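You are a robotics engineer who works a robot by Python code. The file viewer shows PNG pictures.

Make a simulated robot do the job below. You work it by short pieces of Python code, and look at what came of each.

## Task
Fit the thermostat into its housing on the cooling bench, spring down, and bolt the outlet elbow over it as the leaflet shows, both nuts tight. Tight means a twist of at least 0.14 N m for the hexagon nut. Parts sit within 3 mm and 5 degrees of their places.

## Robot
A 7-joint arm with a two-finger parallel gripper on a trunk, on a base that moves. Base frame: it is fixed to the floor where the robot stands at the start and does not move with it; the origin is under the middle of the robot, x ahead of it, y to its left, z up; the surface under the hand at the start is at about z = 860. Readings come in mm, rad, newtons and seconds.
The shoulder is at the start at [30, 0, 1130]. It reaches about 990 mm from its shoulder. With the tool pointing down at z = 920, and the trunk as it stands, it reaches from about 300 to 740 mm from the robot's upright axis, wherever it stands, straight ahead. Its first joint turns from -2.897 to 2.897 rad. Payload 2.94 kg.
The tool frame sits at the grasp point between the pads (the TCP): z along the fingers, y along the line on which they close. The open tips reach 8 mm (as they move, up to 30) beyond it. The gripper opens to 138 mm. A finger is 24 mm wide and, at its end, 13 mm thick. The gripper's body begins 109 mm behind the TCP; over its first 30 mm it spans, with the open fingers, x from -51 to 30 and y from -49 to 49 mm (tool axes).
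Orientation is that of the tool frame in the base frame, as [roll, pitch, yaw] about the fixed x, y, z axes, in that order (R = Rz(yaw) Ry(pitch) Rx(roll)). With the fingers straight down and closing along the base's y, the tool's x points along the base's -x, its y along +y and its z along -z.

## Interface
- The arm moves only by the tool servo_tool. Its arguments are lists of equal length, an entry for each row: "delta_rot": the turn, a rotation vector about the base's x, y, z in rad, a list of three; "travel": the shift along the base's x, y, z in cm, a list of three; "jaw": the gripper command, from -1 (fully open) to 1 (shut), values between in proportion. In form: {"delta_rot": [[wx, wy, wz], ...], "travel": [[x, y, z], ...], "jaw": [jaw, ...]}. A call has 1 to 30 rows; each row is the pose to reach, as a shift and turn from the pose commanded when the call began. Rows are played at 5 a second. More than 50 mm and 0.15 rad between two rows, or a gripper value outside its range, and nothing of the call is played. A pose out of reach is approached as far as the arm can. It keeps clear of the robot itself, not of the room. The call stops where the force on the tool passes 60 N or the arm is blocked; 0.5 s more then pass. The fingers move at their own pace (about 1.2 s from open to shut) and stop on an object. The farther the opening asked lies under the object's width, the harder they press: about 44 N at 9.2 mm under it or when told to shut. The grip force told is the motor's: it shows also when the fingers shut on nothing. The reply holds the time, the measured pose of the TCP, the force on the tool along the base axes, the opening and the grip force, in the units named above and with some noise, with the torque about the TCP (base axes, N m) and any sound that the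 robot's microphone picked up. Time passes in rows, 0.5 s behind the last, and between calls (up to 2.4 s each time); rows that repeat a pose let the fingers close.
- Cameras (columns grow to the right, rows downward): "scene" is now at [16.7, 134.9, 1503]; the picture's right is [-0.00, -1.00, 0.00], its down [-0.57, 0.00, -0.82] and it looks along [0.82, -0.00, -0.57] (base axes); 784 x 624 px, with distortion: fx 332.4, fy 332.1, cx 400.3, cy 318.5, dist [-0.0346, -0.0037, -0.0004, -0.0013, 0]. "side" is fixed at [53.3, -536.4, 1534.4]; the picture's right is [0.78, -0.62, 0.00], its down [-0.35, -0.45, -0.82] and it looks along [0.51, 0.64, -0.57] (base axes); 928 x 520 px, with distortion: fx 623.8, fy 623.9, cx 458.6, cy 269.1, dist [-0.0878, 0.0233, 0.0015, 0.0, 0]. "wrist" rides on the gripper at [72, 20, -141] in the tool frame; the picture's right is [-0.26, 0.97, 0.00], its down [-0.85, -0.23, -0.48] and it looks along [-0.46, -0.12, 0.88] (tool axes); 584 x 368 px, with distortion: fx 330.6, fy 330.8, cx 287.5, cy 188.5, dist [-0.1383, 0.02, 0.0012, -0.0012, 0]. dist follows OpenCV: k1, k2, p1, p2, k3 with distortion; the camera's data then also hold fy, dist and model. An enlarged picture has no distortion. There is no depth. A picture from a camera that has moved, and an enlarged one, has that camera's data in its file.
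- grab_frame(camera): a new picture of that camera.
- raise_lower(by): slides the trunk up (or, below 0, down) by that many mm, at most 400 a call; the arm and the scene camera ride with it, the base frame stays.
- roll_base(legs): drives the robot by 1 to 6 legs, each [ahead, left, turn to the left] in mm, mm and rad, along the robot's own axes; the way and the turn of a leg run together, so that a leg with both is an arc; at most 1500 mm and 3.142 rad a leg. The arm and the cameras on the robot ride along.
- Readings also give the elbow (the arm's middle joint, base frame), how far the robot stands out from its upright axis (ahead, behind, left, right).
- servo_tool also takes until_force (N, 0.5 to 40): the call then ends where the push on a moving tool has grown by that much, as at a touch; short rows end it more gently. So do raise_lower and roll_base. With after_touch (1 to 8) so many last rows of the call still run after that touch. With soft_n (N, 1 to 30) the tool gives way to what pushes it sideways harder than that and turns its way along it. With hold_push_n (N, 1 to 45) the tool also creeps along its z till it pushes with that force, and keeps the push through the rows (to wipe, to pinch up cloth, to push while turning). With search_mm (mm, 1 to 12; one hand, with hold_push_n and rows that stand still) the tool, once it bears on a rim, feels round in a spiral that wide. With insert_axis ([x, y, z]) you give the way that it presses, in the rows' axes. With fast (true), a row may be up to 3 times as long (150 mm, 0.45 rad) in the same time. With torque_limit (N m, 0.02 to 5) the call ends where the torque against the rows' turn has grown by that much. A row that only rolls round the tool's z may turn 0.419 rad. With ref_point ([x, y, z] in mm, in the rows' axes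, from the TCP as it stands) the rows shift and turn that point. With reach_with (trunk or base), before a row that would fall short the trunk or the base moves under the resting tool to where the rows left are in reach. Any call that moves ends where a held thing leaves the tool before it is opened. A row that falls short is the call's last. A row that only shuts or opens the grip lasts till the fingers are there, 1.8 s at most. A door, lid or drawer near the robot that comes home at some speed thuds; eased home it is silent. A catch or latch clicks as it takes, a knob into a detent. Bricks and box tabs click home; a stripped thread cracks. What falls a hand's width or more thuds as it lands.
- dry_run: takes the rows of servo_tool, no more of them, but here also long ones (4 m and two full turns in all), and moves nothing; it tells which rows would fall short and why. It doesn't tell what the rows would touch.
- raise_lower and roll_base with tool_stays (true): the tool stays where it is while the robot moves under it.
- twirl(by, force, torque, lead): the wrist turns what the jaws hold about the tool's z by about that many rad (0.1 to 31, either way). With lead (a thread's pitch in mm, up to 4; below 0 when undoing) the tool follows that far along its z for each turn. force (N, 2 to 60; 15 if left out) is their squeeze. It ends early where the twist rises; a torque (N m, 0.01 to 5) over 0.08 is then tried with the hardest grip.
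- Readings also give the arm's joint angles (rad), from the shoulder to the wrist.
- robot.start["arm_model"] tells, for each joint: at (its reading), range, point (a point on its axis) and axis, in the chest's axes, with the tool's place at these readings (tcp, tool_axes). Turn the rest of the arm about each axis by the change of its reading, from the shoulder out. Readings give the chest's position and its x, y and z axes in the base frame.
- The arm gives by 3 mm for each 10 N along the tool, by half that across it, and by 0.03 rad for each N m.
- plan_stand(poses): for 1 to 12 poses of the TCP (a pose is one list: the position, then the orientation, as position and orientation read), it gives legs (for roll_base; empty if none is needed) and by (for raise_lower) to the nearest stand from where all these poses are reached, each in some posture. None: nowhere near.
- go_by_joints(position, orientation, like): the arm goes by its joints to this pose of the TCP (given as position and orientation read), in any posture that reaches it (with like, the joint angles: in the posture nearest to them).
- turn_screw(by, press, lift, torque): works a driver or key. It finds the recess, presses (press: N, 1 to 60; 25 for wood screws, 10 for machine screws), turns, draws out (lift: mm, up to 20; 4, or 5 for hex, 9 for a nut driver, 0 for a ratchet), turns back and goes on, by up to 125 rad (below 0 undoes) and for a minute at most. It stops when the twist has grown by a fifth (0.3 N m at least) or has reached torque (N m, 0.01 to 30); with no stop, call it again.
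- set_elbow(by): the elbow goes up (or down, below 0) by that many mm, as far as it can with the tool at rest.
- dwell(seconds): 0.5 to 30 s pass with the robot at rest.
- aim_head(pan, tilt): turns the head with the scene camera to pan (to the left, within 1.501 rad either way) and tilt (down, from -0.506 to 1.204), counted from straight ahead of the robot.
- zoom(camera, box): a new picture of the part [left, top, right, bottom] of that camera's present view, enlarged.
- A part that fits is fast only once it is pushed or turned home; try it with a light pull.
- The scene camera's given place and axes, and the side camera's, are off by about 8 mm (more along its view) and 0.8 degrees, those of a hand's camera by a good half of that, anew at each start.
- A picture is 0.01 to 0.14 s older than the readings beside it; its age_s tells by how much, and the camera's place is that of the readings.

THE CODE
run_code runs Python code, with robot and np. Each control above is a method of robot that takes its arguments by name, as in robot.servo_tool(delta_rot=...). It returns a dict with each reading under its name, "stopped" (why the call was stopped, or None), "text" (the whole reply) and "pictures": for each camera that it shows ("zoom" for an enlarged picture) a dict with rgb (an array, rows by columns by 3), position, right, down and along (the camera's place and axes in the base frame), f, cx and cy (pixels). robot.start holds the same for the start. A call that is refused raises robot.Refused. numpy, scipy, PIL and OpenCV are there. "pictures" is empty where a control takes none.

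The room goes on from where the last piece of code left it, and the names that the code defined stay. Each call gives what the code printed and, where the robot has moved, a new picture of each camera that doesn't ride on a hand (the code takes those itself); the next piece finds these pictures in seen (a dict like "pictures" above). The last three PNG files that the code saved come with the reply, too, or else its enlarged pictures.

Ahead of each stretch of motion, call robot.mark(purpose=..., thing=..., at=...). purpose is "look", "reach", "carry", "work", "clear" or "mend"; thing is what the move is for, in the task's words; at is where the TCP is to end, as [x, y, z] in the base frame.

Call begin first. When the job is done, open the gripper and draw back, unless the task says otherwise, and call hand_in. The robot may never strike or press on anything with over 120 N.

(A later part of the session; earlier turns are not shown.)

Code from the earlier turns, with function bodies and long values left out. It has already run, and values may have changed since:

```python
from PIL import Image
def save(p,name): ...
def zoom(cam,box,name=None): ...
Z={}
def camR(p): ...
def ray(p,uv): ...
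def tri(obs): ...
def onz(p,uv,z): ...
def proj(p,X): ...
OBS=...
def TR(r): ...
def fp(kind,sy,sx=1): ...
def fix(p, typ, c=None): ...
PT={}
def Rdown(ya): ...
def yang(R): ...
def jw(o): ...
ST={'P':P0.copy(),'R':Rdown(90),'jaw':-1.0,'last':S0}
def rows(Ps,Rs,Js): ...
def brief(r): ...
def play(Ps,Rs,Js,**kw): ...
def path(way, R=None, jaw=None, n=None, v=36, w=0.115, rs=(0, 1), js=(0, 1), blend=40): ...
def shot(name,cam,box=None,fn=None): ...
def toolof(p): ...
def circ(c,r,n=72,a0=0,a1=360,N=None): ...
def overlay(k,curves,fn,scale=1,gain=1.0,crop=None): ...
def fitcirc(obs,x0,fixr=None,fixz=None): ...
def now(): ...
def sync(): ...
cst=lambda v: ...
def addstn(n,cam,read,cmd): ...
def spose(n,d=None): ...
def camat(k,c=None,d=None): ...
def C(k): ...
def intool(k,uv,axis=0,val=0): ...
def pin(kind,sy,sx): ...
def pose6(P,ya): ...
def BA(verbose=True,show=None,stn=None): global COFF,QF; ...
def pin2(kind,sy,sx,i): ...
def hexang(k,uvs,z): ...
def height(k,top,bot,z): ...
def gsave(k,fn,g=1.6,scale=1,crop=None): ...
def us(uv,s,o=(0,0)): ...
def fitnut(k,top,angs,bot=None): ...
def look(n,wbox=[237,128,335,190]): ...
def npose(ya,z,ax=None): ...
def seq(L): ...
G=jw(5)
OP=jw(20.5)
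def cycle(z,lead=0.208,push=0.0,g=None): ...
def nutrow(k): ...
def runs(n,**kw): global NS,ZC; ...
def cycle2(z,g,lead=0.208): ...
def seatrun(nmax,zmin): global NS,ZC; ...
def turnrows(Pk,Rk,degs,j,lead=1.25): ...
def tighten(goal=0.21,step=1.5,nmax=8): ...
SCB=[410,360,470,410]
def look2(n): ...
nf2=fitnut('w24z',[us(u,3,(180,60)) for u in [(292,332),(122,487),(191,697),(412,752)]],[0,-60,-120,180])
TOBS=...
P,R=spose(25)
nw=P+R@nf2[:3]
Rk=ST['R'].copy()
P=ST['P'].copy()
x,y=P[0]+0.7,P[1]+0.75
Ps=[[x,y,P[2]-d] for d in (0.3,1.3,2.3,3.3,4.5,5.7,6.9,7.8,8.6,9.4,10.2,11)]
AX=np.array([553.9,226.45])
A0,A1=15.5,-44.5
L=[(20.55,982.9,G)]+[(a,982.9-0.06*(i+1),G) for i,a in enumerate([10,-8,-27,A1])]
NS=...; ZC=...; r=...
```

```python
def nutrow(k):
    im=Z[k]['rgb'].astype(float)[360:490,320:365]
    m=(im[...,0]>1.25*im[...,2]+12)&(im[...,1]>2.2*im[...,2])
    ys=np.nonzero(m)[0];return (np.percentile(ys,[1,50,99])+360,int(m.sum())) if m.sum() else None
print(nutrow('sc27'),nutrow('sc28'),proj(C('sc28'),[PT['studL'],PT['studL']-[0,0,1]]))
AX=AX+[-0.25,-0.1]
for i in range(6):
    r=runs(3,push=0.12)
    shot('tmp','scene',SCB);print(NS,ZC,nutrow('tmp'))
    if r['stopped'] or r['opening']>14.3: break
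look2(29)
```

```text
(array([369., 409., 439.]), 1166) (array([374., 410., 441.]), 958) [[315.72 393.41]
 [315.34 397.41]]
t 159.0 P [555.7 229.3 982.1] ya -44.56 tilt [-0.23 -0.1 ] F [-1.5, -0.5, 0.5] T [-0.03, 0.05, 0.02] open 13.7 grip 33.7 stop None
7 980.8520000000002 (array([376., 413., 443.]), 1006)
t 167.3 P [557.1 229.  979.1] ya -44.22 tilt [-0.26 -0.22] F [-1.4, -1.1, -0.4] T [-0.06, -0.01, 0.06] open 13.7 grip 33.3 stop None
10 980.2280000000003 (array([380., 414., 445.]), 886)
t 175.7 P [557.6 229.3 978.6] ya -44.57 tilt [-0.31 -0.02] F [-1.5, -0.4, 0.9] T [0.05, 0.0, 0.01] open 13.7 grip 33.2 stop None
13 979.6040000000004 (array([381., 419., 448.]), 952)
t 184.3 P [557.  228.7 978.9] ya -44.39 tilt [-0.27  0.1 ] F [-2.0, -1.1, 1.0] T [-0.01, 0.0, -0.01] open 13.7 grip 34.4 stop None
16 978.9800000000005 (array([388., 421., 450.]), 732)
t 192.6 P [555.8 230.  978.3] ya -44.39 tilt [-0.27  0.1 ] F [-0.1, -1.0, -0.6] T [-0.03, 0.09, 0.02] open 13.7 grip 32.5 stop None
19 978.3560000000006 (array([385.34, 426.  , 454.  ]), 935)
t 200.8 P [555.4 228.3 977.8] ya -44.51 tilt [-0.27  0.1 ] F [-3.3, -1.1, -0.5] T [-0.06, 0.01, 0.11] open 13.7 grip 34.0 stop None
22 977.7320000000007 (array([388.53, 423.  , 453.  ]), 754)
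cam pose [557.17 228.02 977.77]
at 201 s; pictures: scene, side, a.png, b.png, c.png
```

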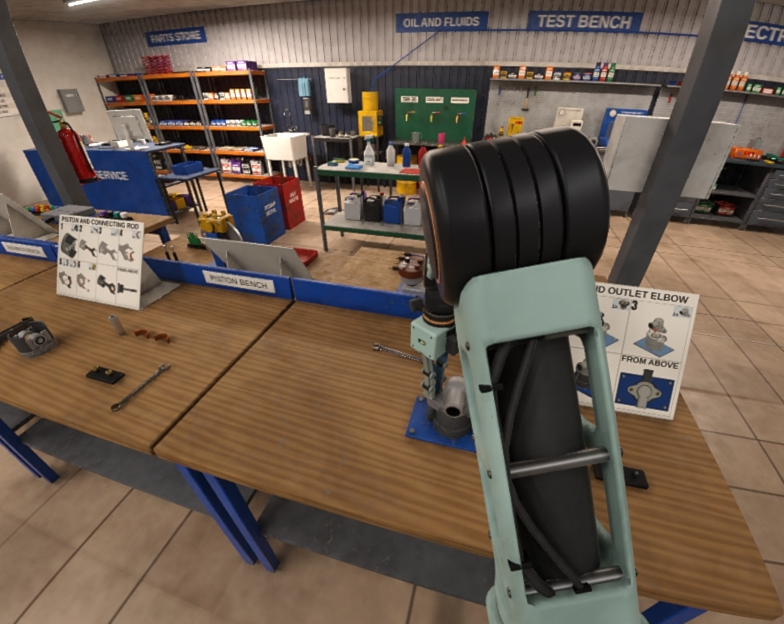

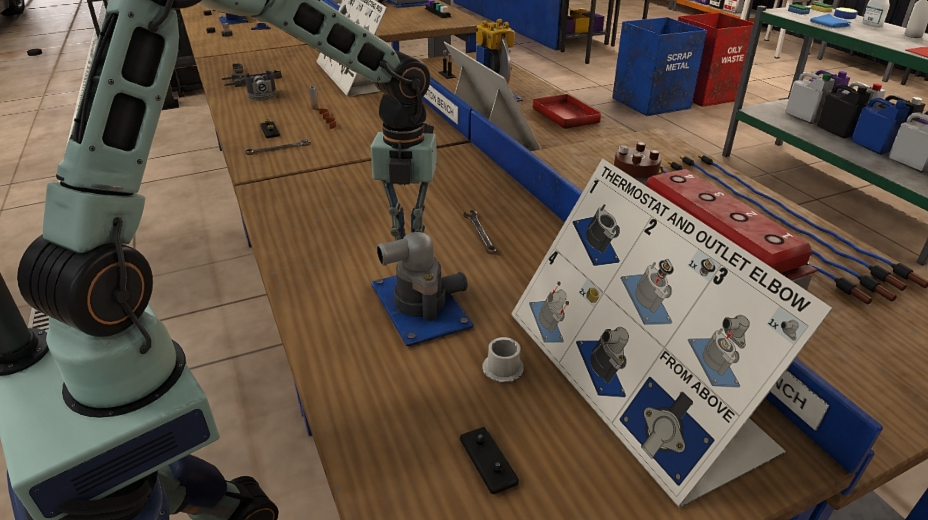

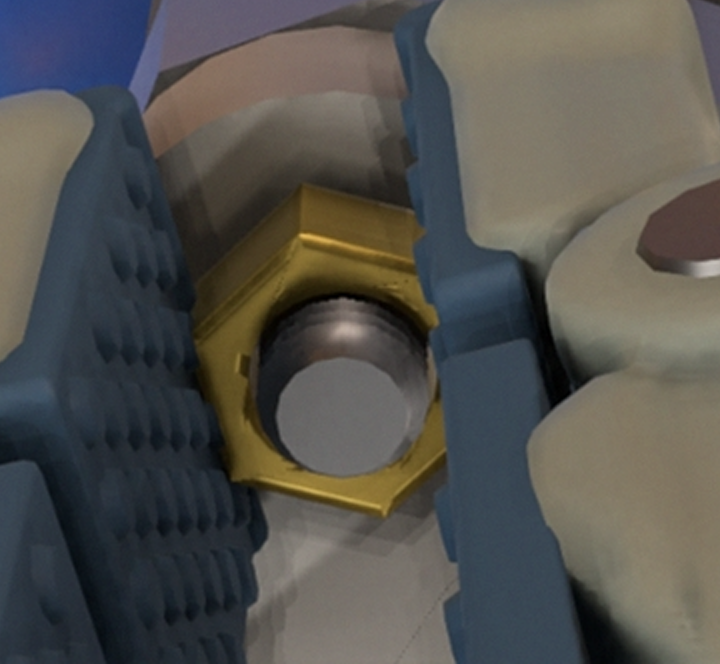

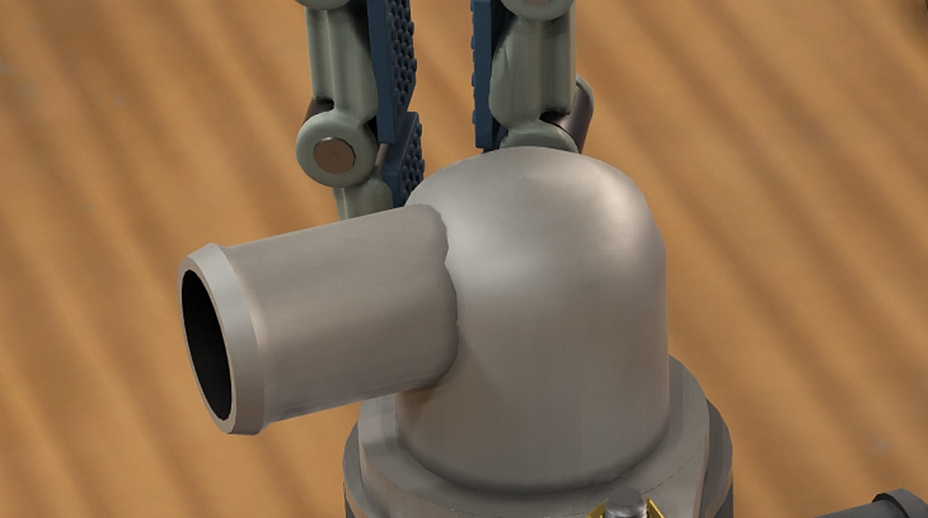

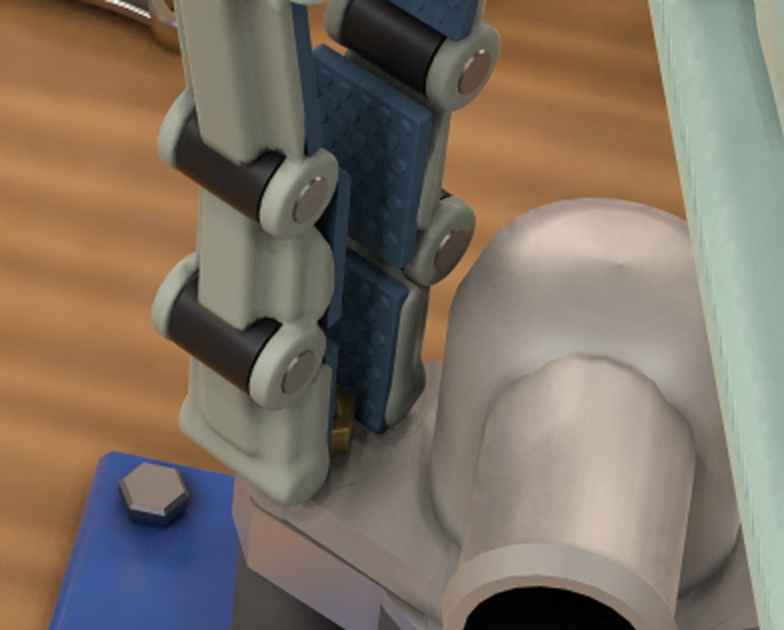

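```python
def seatrun(nmax,zmin):
    global ZC,NS
    for i in range(nmax):
        r=play(*seq(cycle2(ZC,jw(9.7))),torque_limit=0.09);NS+=1;ZC=max(zmin,ZC-0.208);print(NS)
        if r['stopped'] or r['torque'][2]>0.1 or r['opening']>14.3: break
    return r
r=seatrun(6,977.7)
look2(30)
```

```text
t 204.1 P [556.  228.  977.6] ya -44.57 tilt [-0.39 -0.02] F [-3.7, -1.0, -0.6] T [-0.02, 0.05, 0.04] open 13.7 grip 13.9 stop None
23
time: 207.6
position: [555.7, 228.1, 977.5]
orientation: [-3.137, 0.009, 0.855]
contact_force: [-0.1, 0.7, -0.6]
torque: [-0.01, 0.0, -0.06]
opening: 13.7
grip_force: 14.3
joint angles: [-0.398, 0.482, -0.36, 1.772, 0.199, 0.932, 2.246]
elbow: [255.6, 238.5, 1435.4]
joints allow a turn about the tool's z of: [1.396, -6.283]
trunk travel left (down, up): [-350.0, 104.0]
robot x, y, heading: [43.9, 170.8, 0.003]
stands out: [599.0, 283.0, 283.0, 283.0]
chest position: [44.3, 169.7, 1128.9]
chest axes: [[1.0, 0.003, 0.0001], [-0.003, 1.0, 0.0], [-0.0001, 0.0, 1.0]]
head pan, tilt: [-0.002, 0.607]
stopped in row 10: the torque grew by the amount asked; the commanded pose is now the measured one
t 207.6 P [555.7 228.1 977.5] ya -41.01 tilt [-0.54 -0.22] F [-0.1, 0.7, -0.6] T [-0.01, 0.0, -0.06] open 13.7 grip 14.3 stop stopped in row 10: the torque grew by the amount asked; the commanded pose is now the measured one
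24
cam pose [555.67 229.05 977.56]
at 208 s; pictures: scene, side, a.png, b.png, c.png
```

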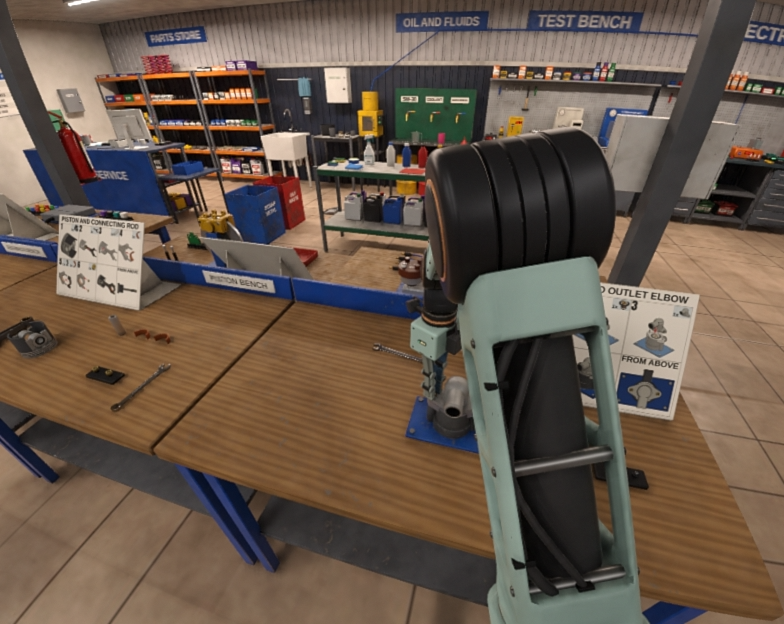

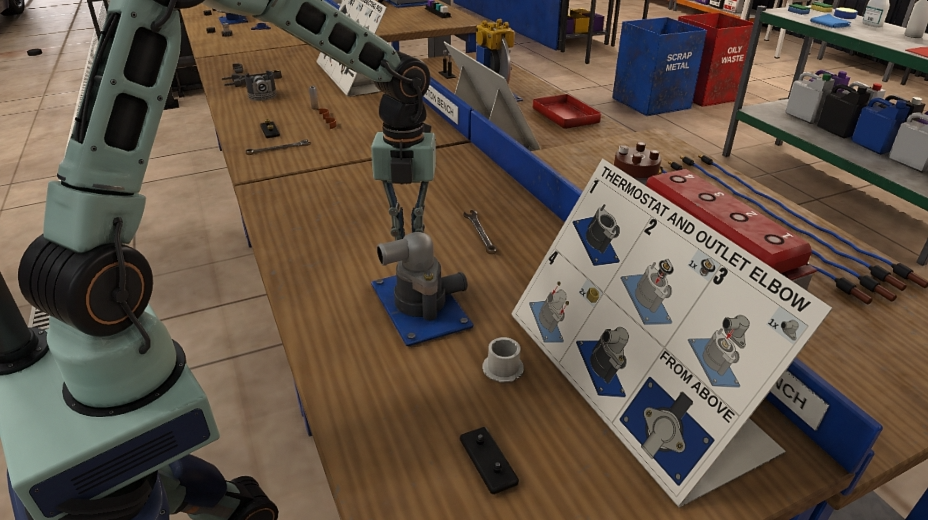

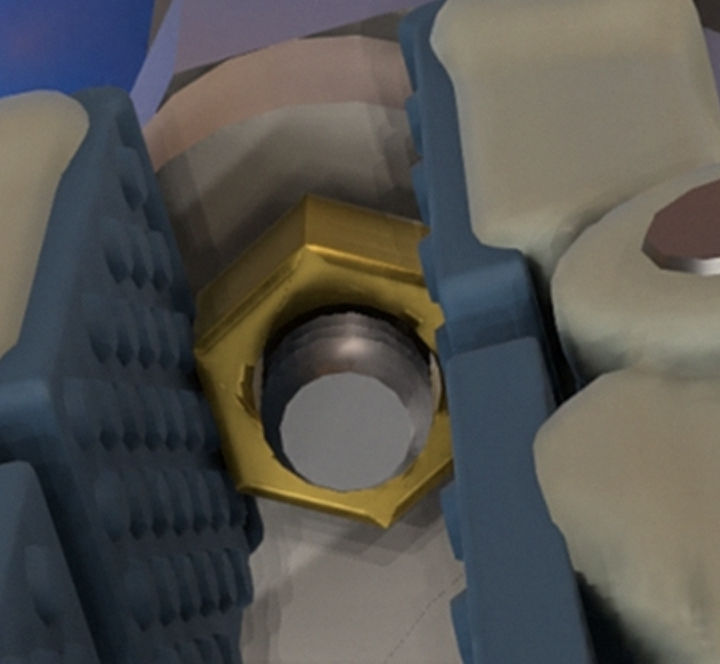

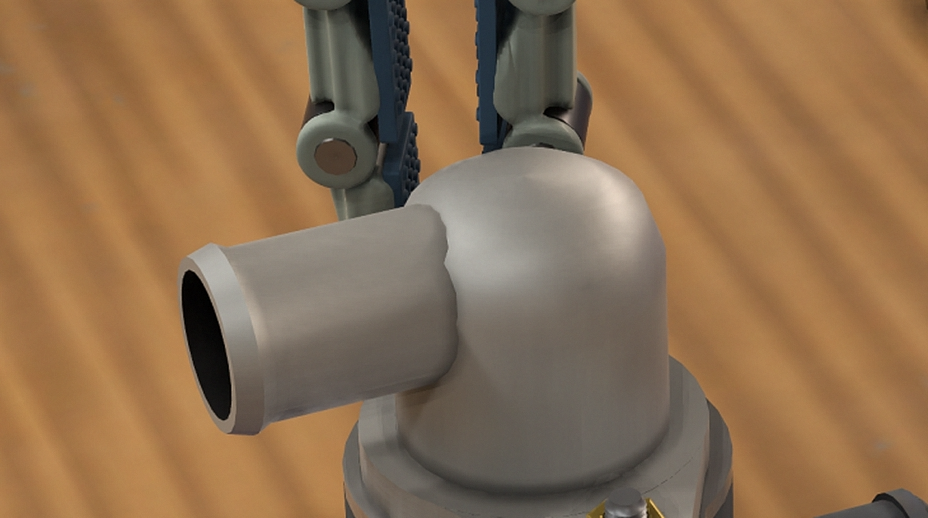

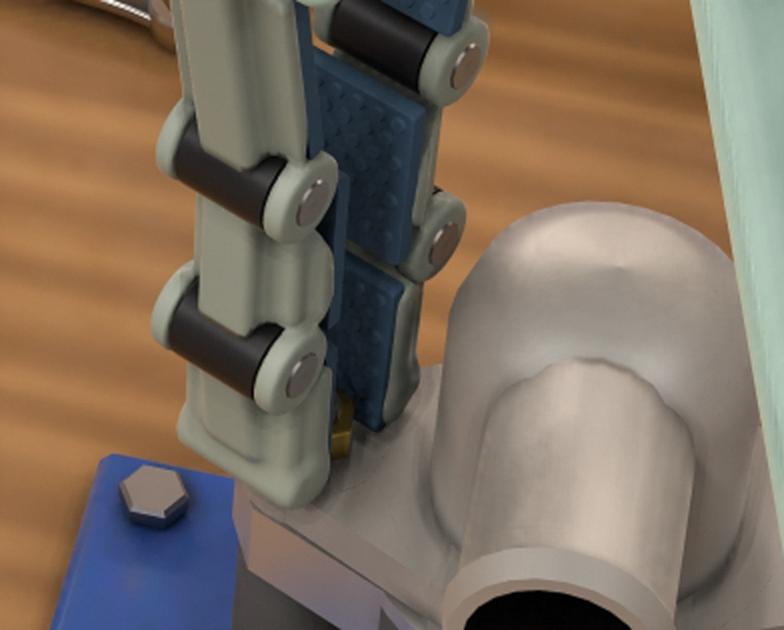

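```python
ya=yang(ST['R']);ST['P']=npose(ya,977.5)[0]+[-0.3,-0.3,0]
z=977.7;a=ya+59.5
r=play(*seq([(ya,z,OP),(ya+20,z,OP),(ya+43,z,OP),(a,z,OP),(a,z,1.0)]))
Pk,Rk=ST['P'].copy(),ST['R'].copy()
r=play(*turnrows(Pk,Rk,list(np.arange(2.5,50,2.5)),1.0),torque_limit=0.15)
look2(31)
```

```text
t 209.4 P [551.7 230.2 978.9] ya 18.92 tilt [ 0.36 -0.06] F [1.6, 0.6, -0.4] T [-0.07, -0.05, -0.01] open 13.7 grip 43.8 stop None
time: 210.3
position: [551.8, 230.2, 978.9]
orientation: [3.136, 0.001, 1.866]
contact_force: [1.0, 0.1, 0.3]
torque: [0.06, 0.08, -0.11]
opening: 13.7
grip_force: 43.7
joint angles: [-0.239, 0.445, -0.148, 1.799, 0.08, 0.899, 1.337]
elbow: [254.4, 209.1, 1439.9]
joints allow a turn about the tool's z of: [2.443, -5.236]
trunk travel left (down, up): [-349.0, 104.0]
robot x, y, heading: [43.9, 170.8, 0.003]
stands out: [562.0, 283.0, 283.0, 283.0]
chest position: [44.4, 169.7, 1129.0]
chest axes: [[1.0, 0.003, 0.0], [-0.003, 1.0, 0.0], [0.0, 0.0, 1.0]]
head pan, tilt: [-0.002, 0.607]
stopped in row 3: the torque grew by the amount asked; the commanded pose is now the measured one
t 210.3 P [551.8 230.2 978.9] ya 16.91 tilt [0.32 0.04] F [1.0, 0.1, 0.3] T [0.06, 0.08, -0.11] open 13.7 grip 43.7 stop stopped in row 3: the torque grew by the amount asked; the commanded pose is now the measured one
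cam pose [553.08 230.5  978.67]
at 210 s; pictures: scene, side, a.png, b.png, c.png
```

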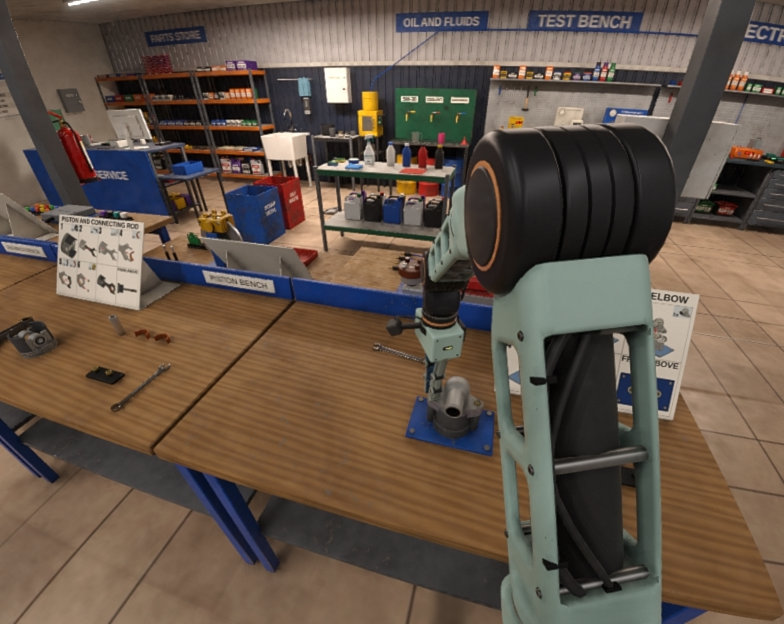

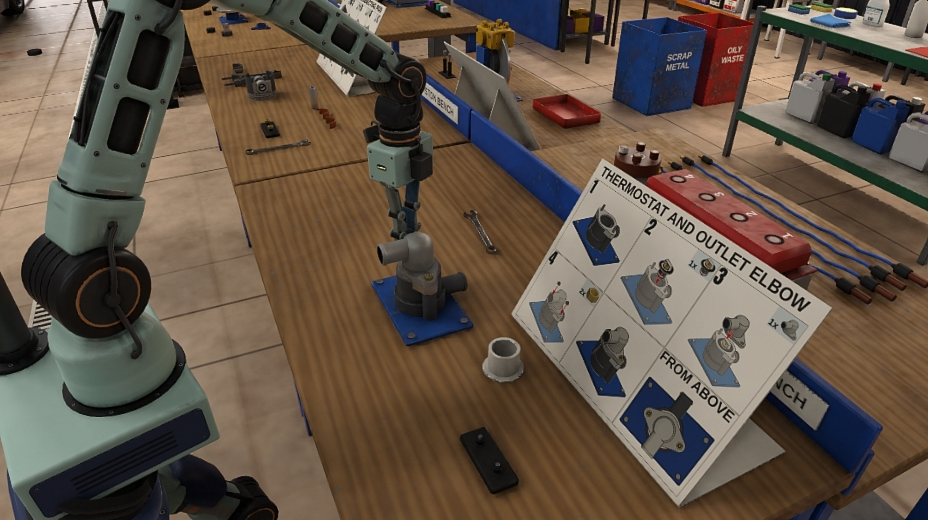

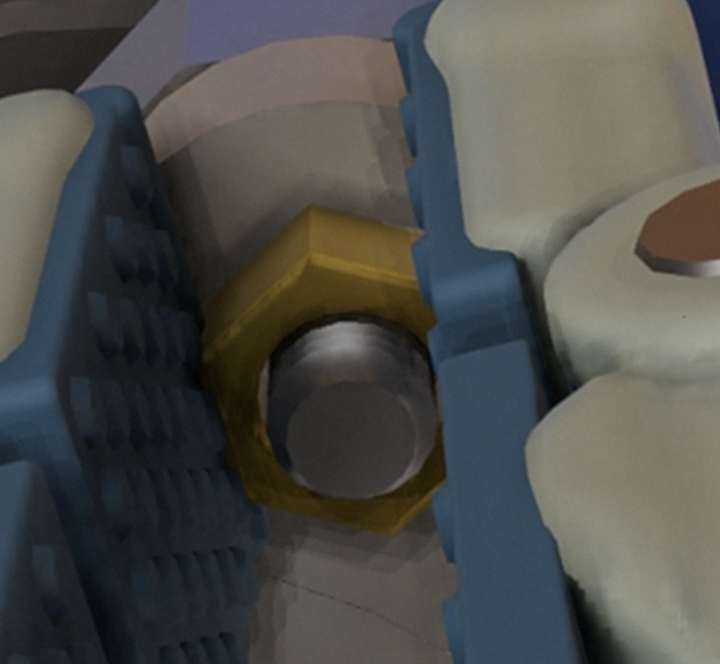

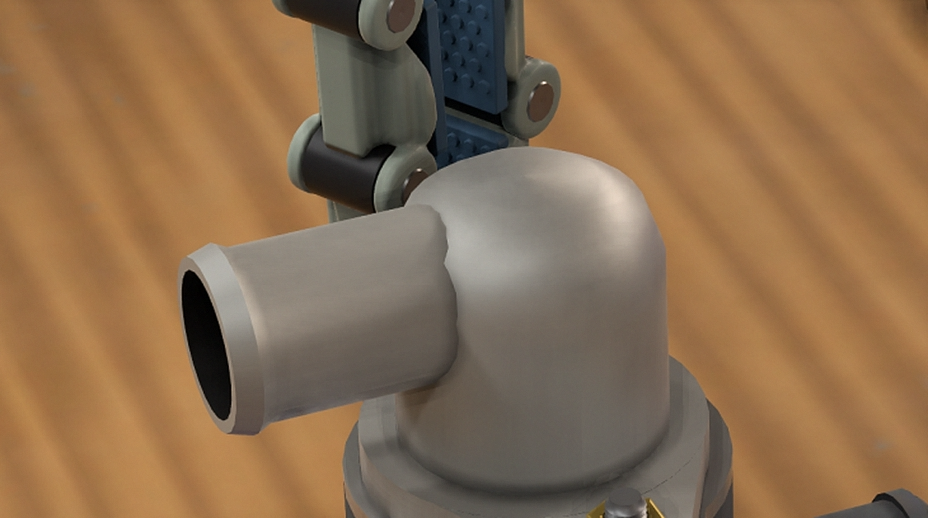

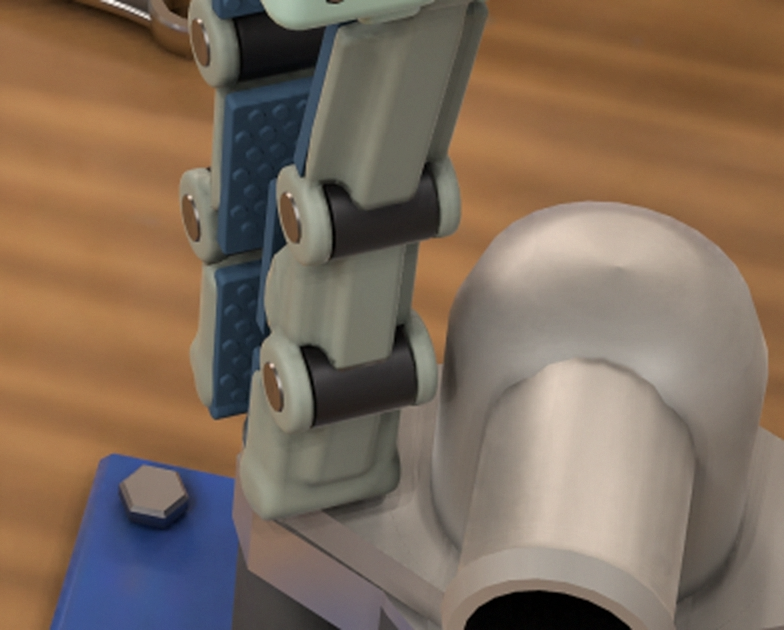

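```python
ya=yang(ST['R']);ST['P']=npose(ya,978.0)[0]
r=tighten(goal=0.22,step=1.7)
look2(32)
```

```text
t 210.9 P [551.9 230.3 978.9] ya 16.06 tilt [ 0.21 -0.18] F [-1.4, -0.2, 0.4] T [0.01, 0.04, 0.16] open 13.7 grip 44.0 stop None
twist about the stud 0.166 ['mean force: [0.23, 0.05, -0.13]']
t 211.6 P [552.  230.3 978.9] ya 14.16 tilt [ 0.26 -0.17] F [0.9, -0.8, -0.4] T [-0.01, -0.01, 0.18] open 13.7 grip 43.9 stop None
twist about the stud 0.177 ['mean force: [0.06, 0.22, 0.11]']
t 212.3 P [552.1 230.3 978.9] ya 12.56 tilt [ 0.29 -0.11] F [0.5, -0.3, 0.6] T [-0.04, 0.07, 0.15] open 13.7 grip 43.6 stop None
twist about the stud 0.148 ['mean force: [0.7, -0.21, -0.47]']
t 213.0 P [551.7 229.7 978.3] ya 10.73 tilt [ 0.23 -0.13] F [0.1, -1.2, -0.5] T [0.08, 0.03, 0.18] open 13.7 grip 43.6 stop None
twist about the stud 0.181 ['mean force: [-0.11, 0.5, -0.28]']
t 213.7 P [551.8 229.7 978.3] ya 9.24 tilt [ 0.24 -0.19] F [0.4, 0.0, 0.3] T [0.01, -0.03, 0.22] open 13.7 grip 43.7 stop None
twist about the stud 0.218 ['mean force: [0.46, -0.08, 0.31]']
t 214.4 P [551.9 229.7 978.3] ya 7.52 tilt [ 0.23 -0.14] F [0.5, -0.4, 1.1] T [0.01, 0.01, 0.19] open 13.7 grip 43.8 stop None
twist about the stud 0.188 ['mean force: [0.72, -0.05, -0.23]']
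t 215.1 P [552.  229.7 978.3] ya 5.97 tilt [ 0.29 -0.2 ] F [0.4, -0.5, -0.1] T [-0.03, 0.02, 0.24] open 13.7 grip 44.0 stop None
twist about the stud 0.239 ['mean force: [0.48, -0.25, 0.6]']
cam pose [553.09 231.81 978.2 ]
at 215 s; pictures: scene, side, a.png, b.png, c.png
```

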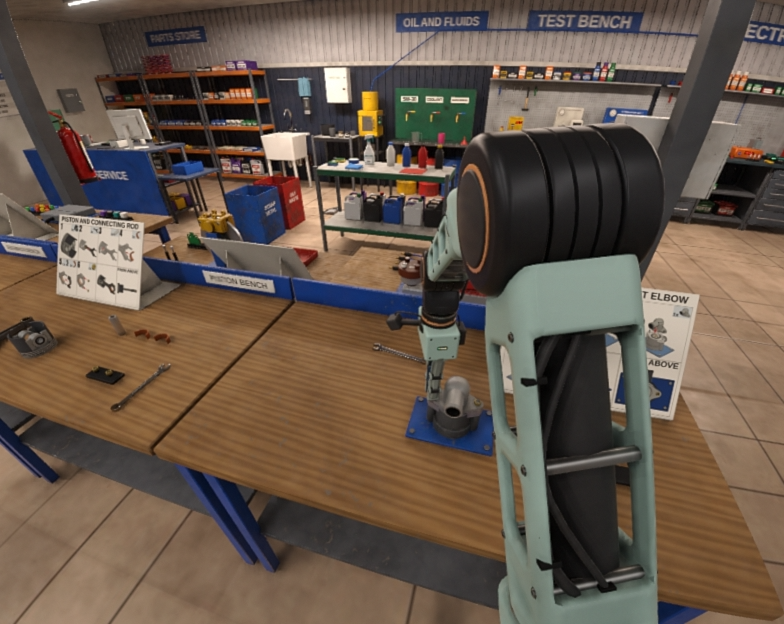

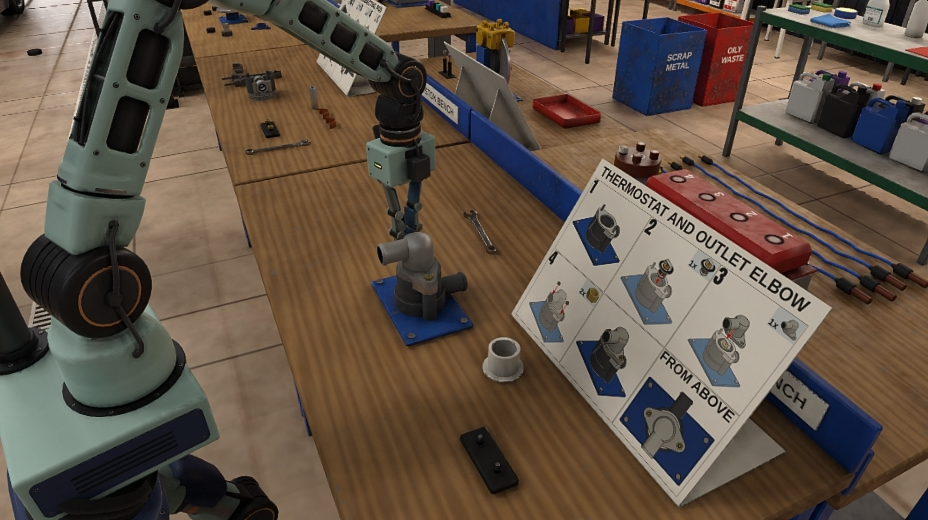

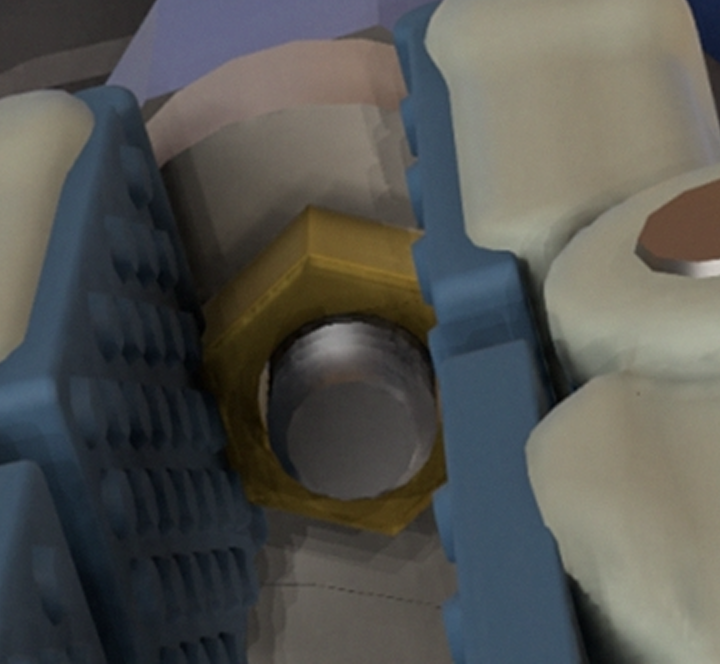

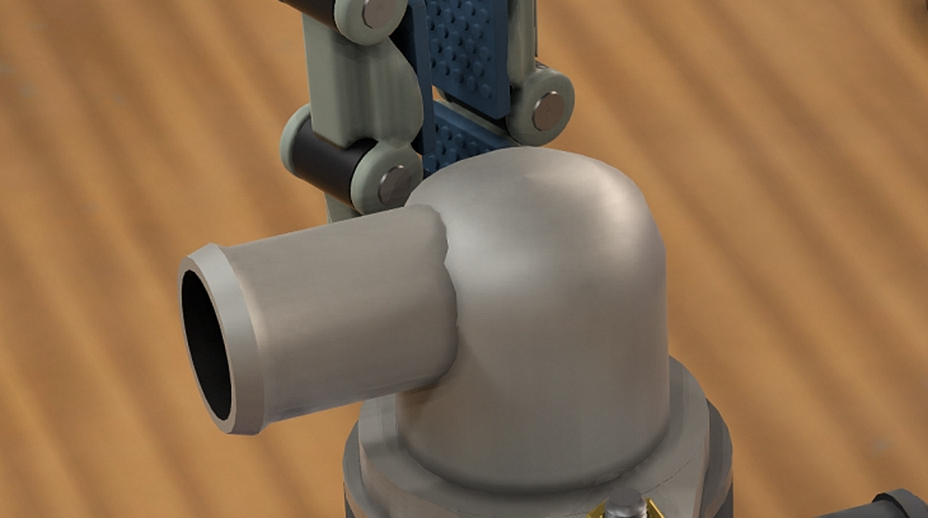

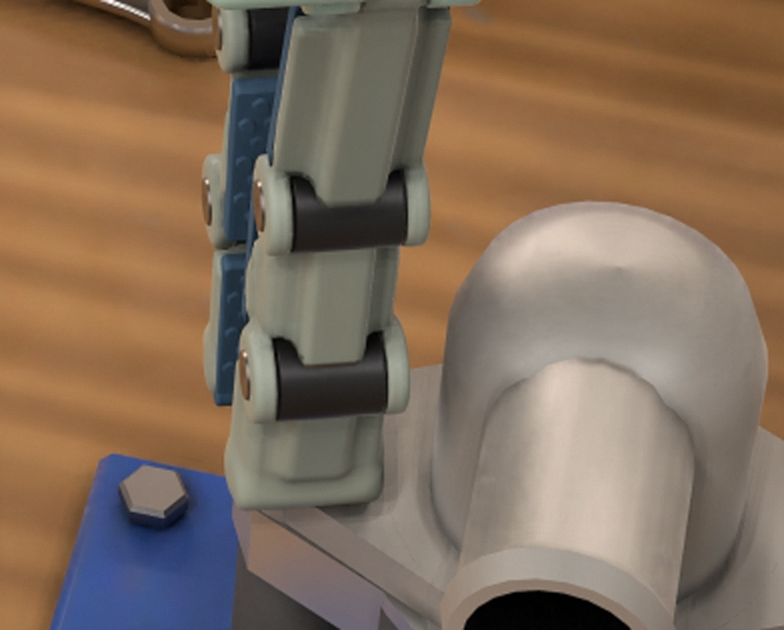

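```python
robot.mark(purpose='clear',thing='second nut',at=[500,250,1130])
P=ST['P'].copy()
r=play([P+[0,0,0.3]],[ST['R']],[jw(21)])
pp=path([[P[0]+1,P[1]+4,1060],[500,250,1130]],ST['R'],-1.0,n=9,js=(0.42,1),blend=35)
r=play(*pp)
shot('f1','side',[365,220,475,310]);shot('f2','scene',[400,365,510,455]);shot('f3','wrist',None)
for k,f in (('f1','a.png'),('f2','b.png'),('f3','c.png')):
    Image.fromarray(np.clip(Z[k]['rgb']*1.35,0,255).astype(np.uint8)).save(f)
```

```text
t 215.7 P [552.  229.7 978.4] ya 5.40 tilt [ 0.28 -0.15] F [-0.7, 0.9, -0.5] T [0.02, -0.02, 0.0] open 21.1 grip 0.1 stop None
t 217.9 P [ 500.5  251.8 1130.4] ya 5.28 tilt [ 0.33 -0.14] F [-1.0, 0.2, -0.1] T [0.01, 0.01, -0.01] open 137.9 grip 0.0 stop None
at 218 s; pictures: scene, side, a.png, b.png, c.png
```

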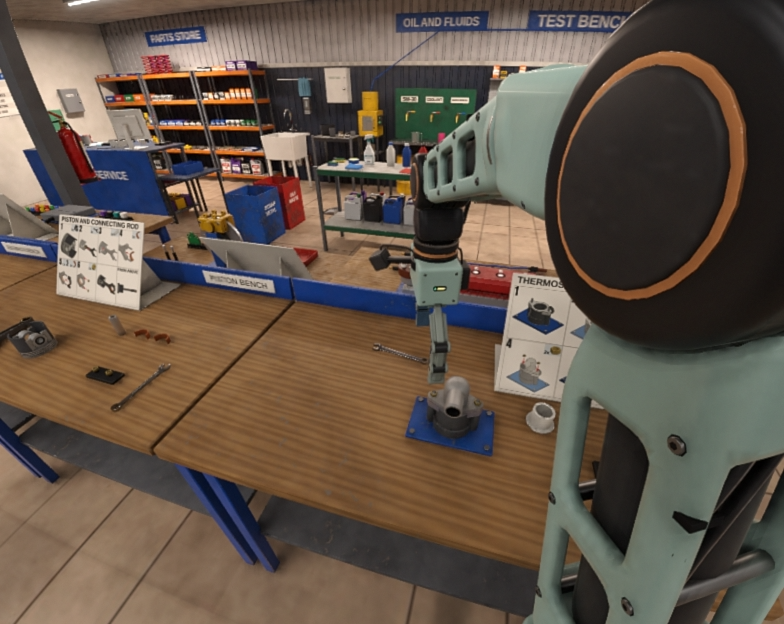

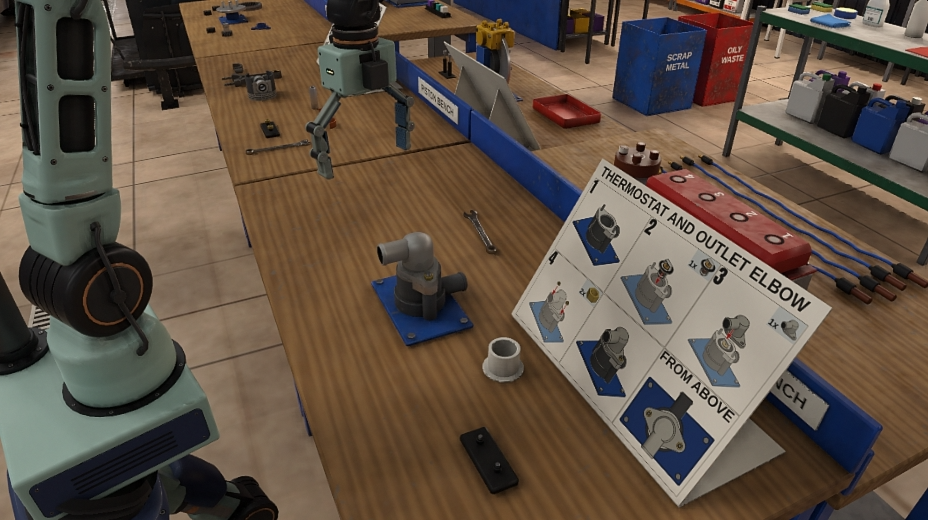

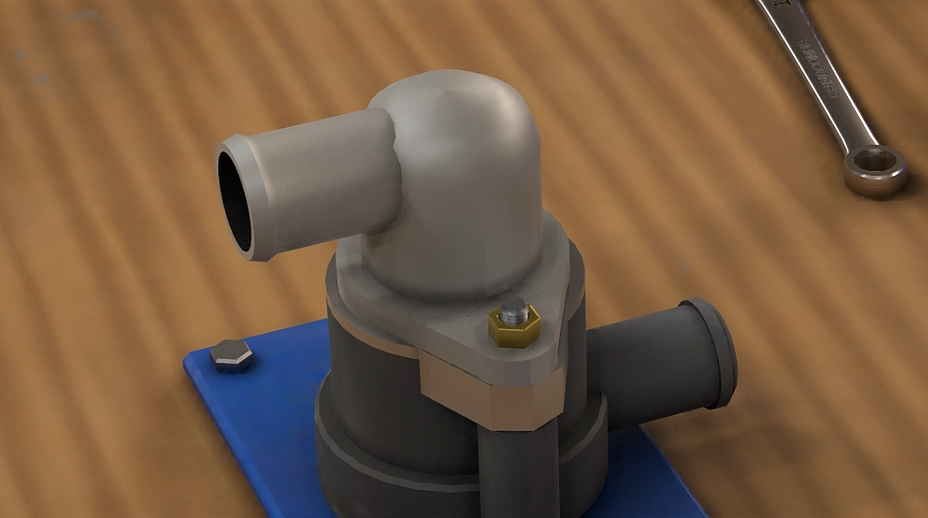

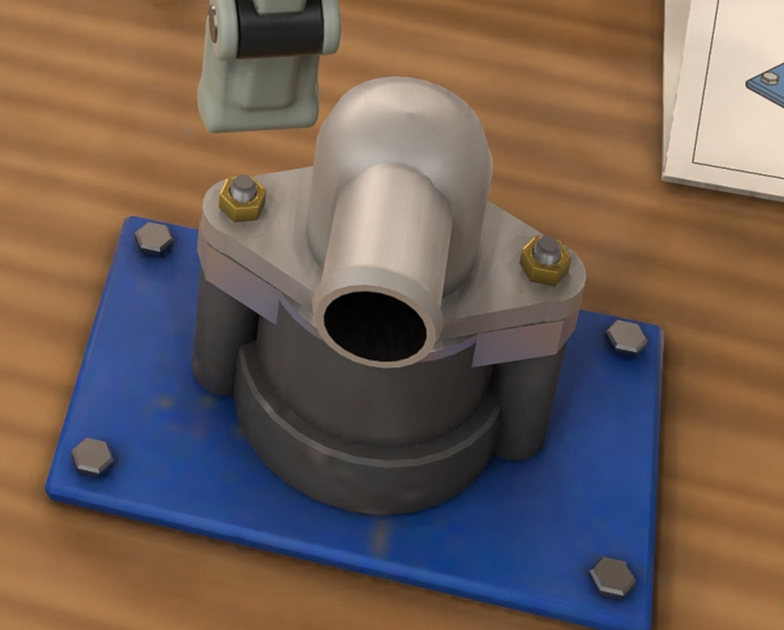

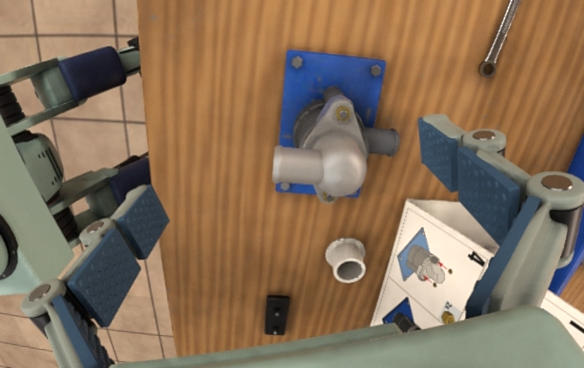

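Request:
hand_in()

```text
Handed in.
```

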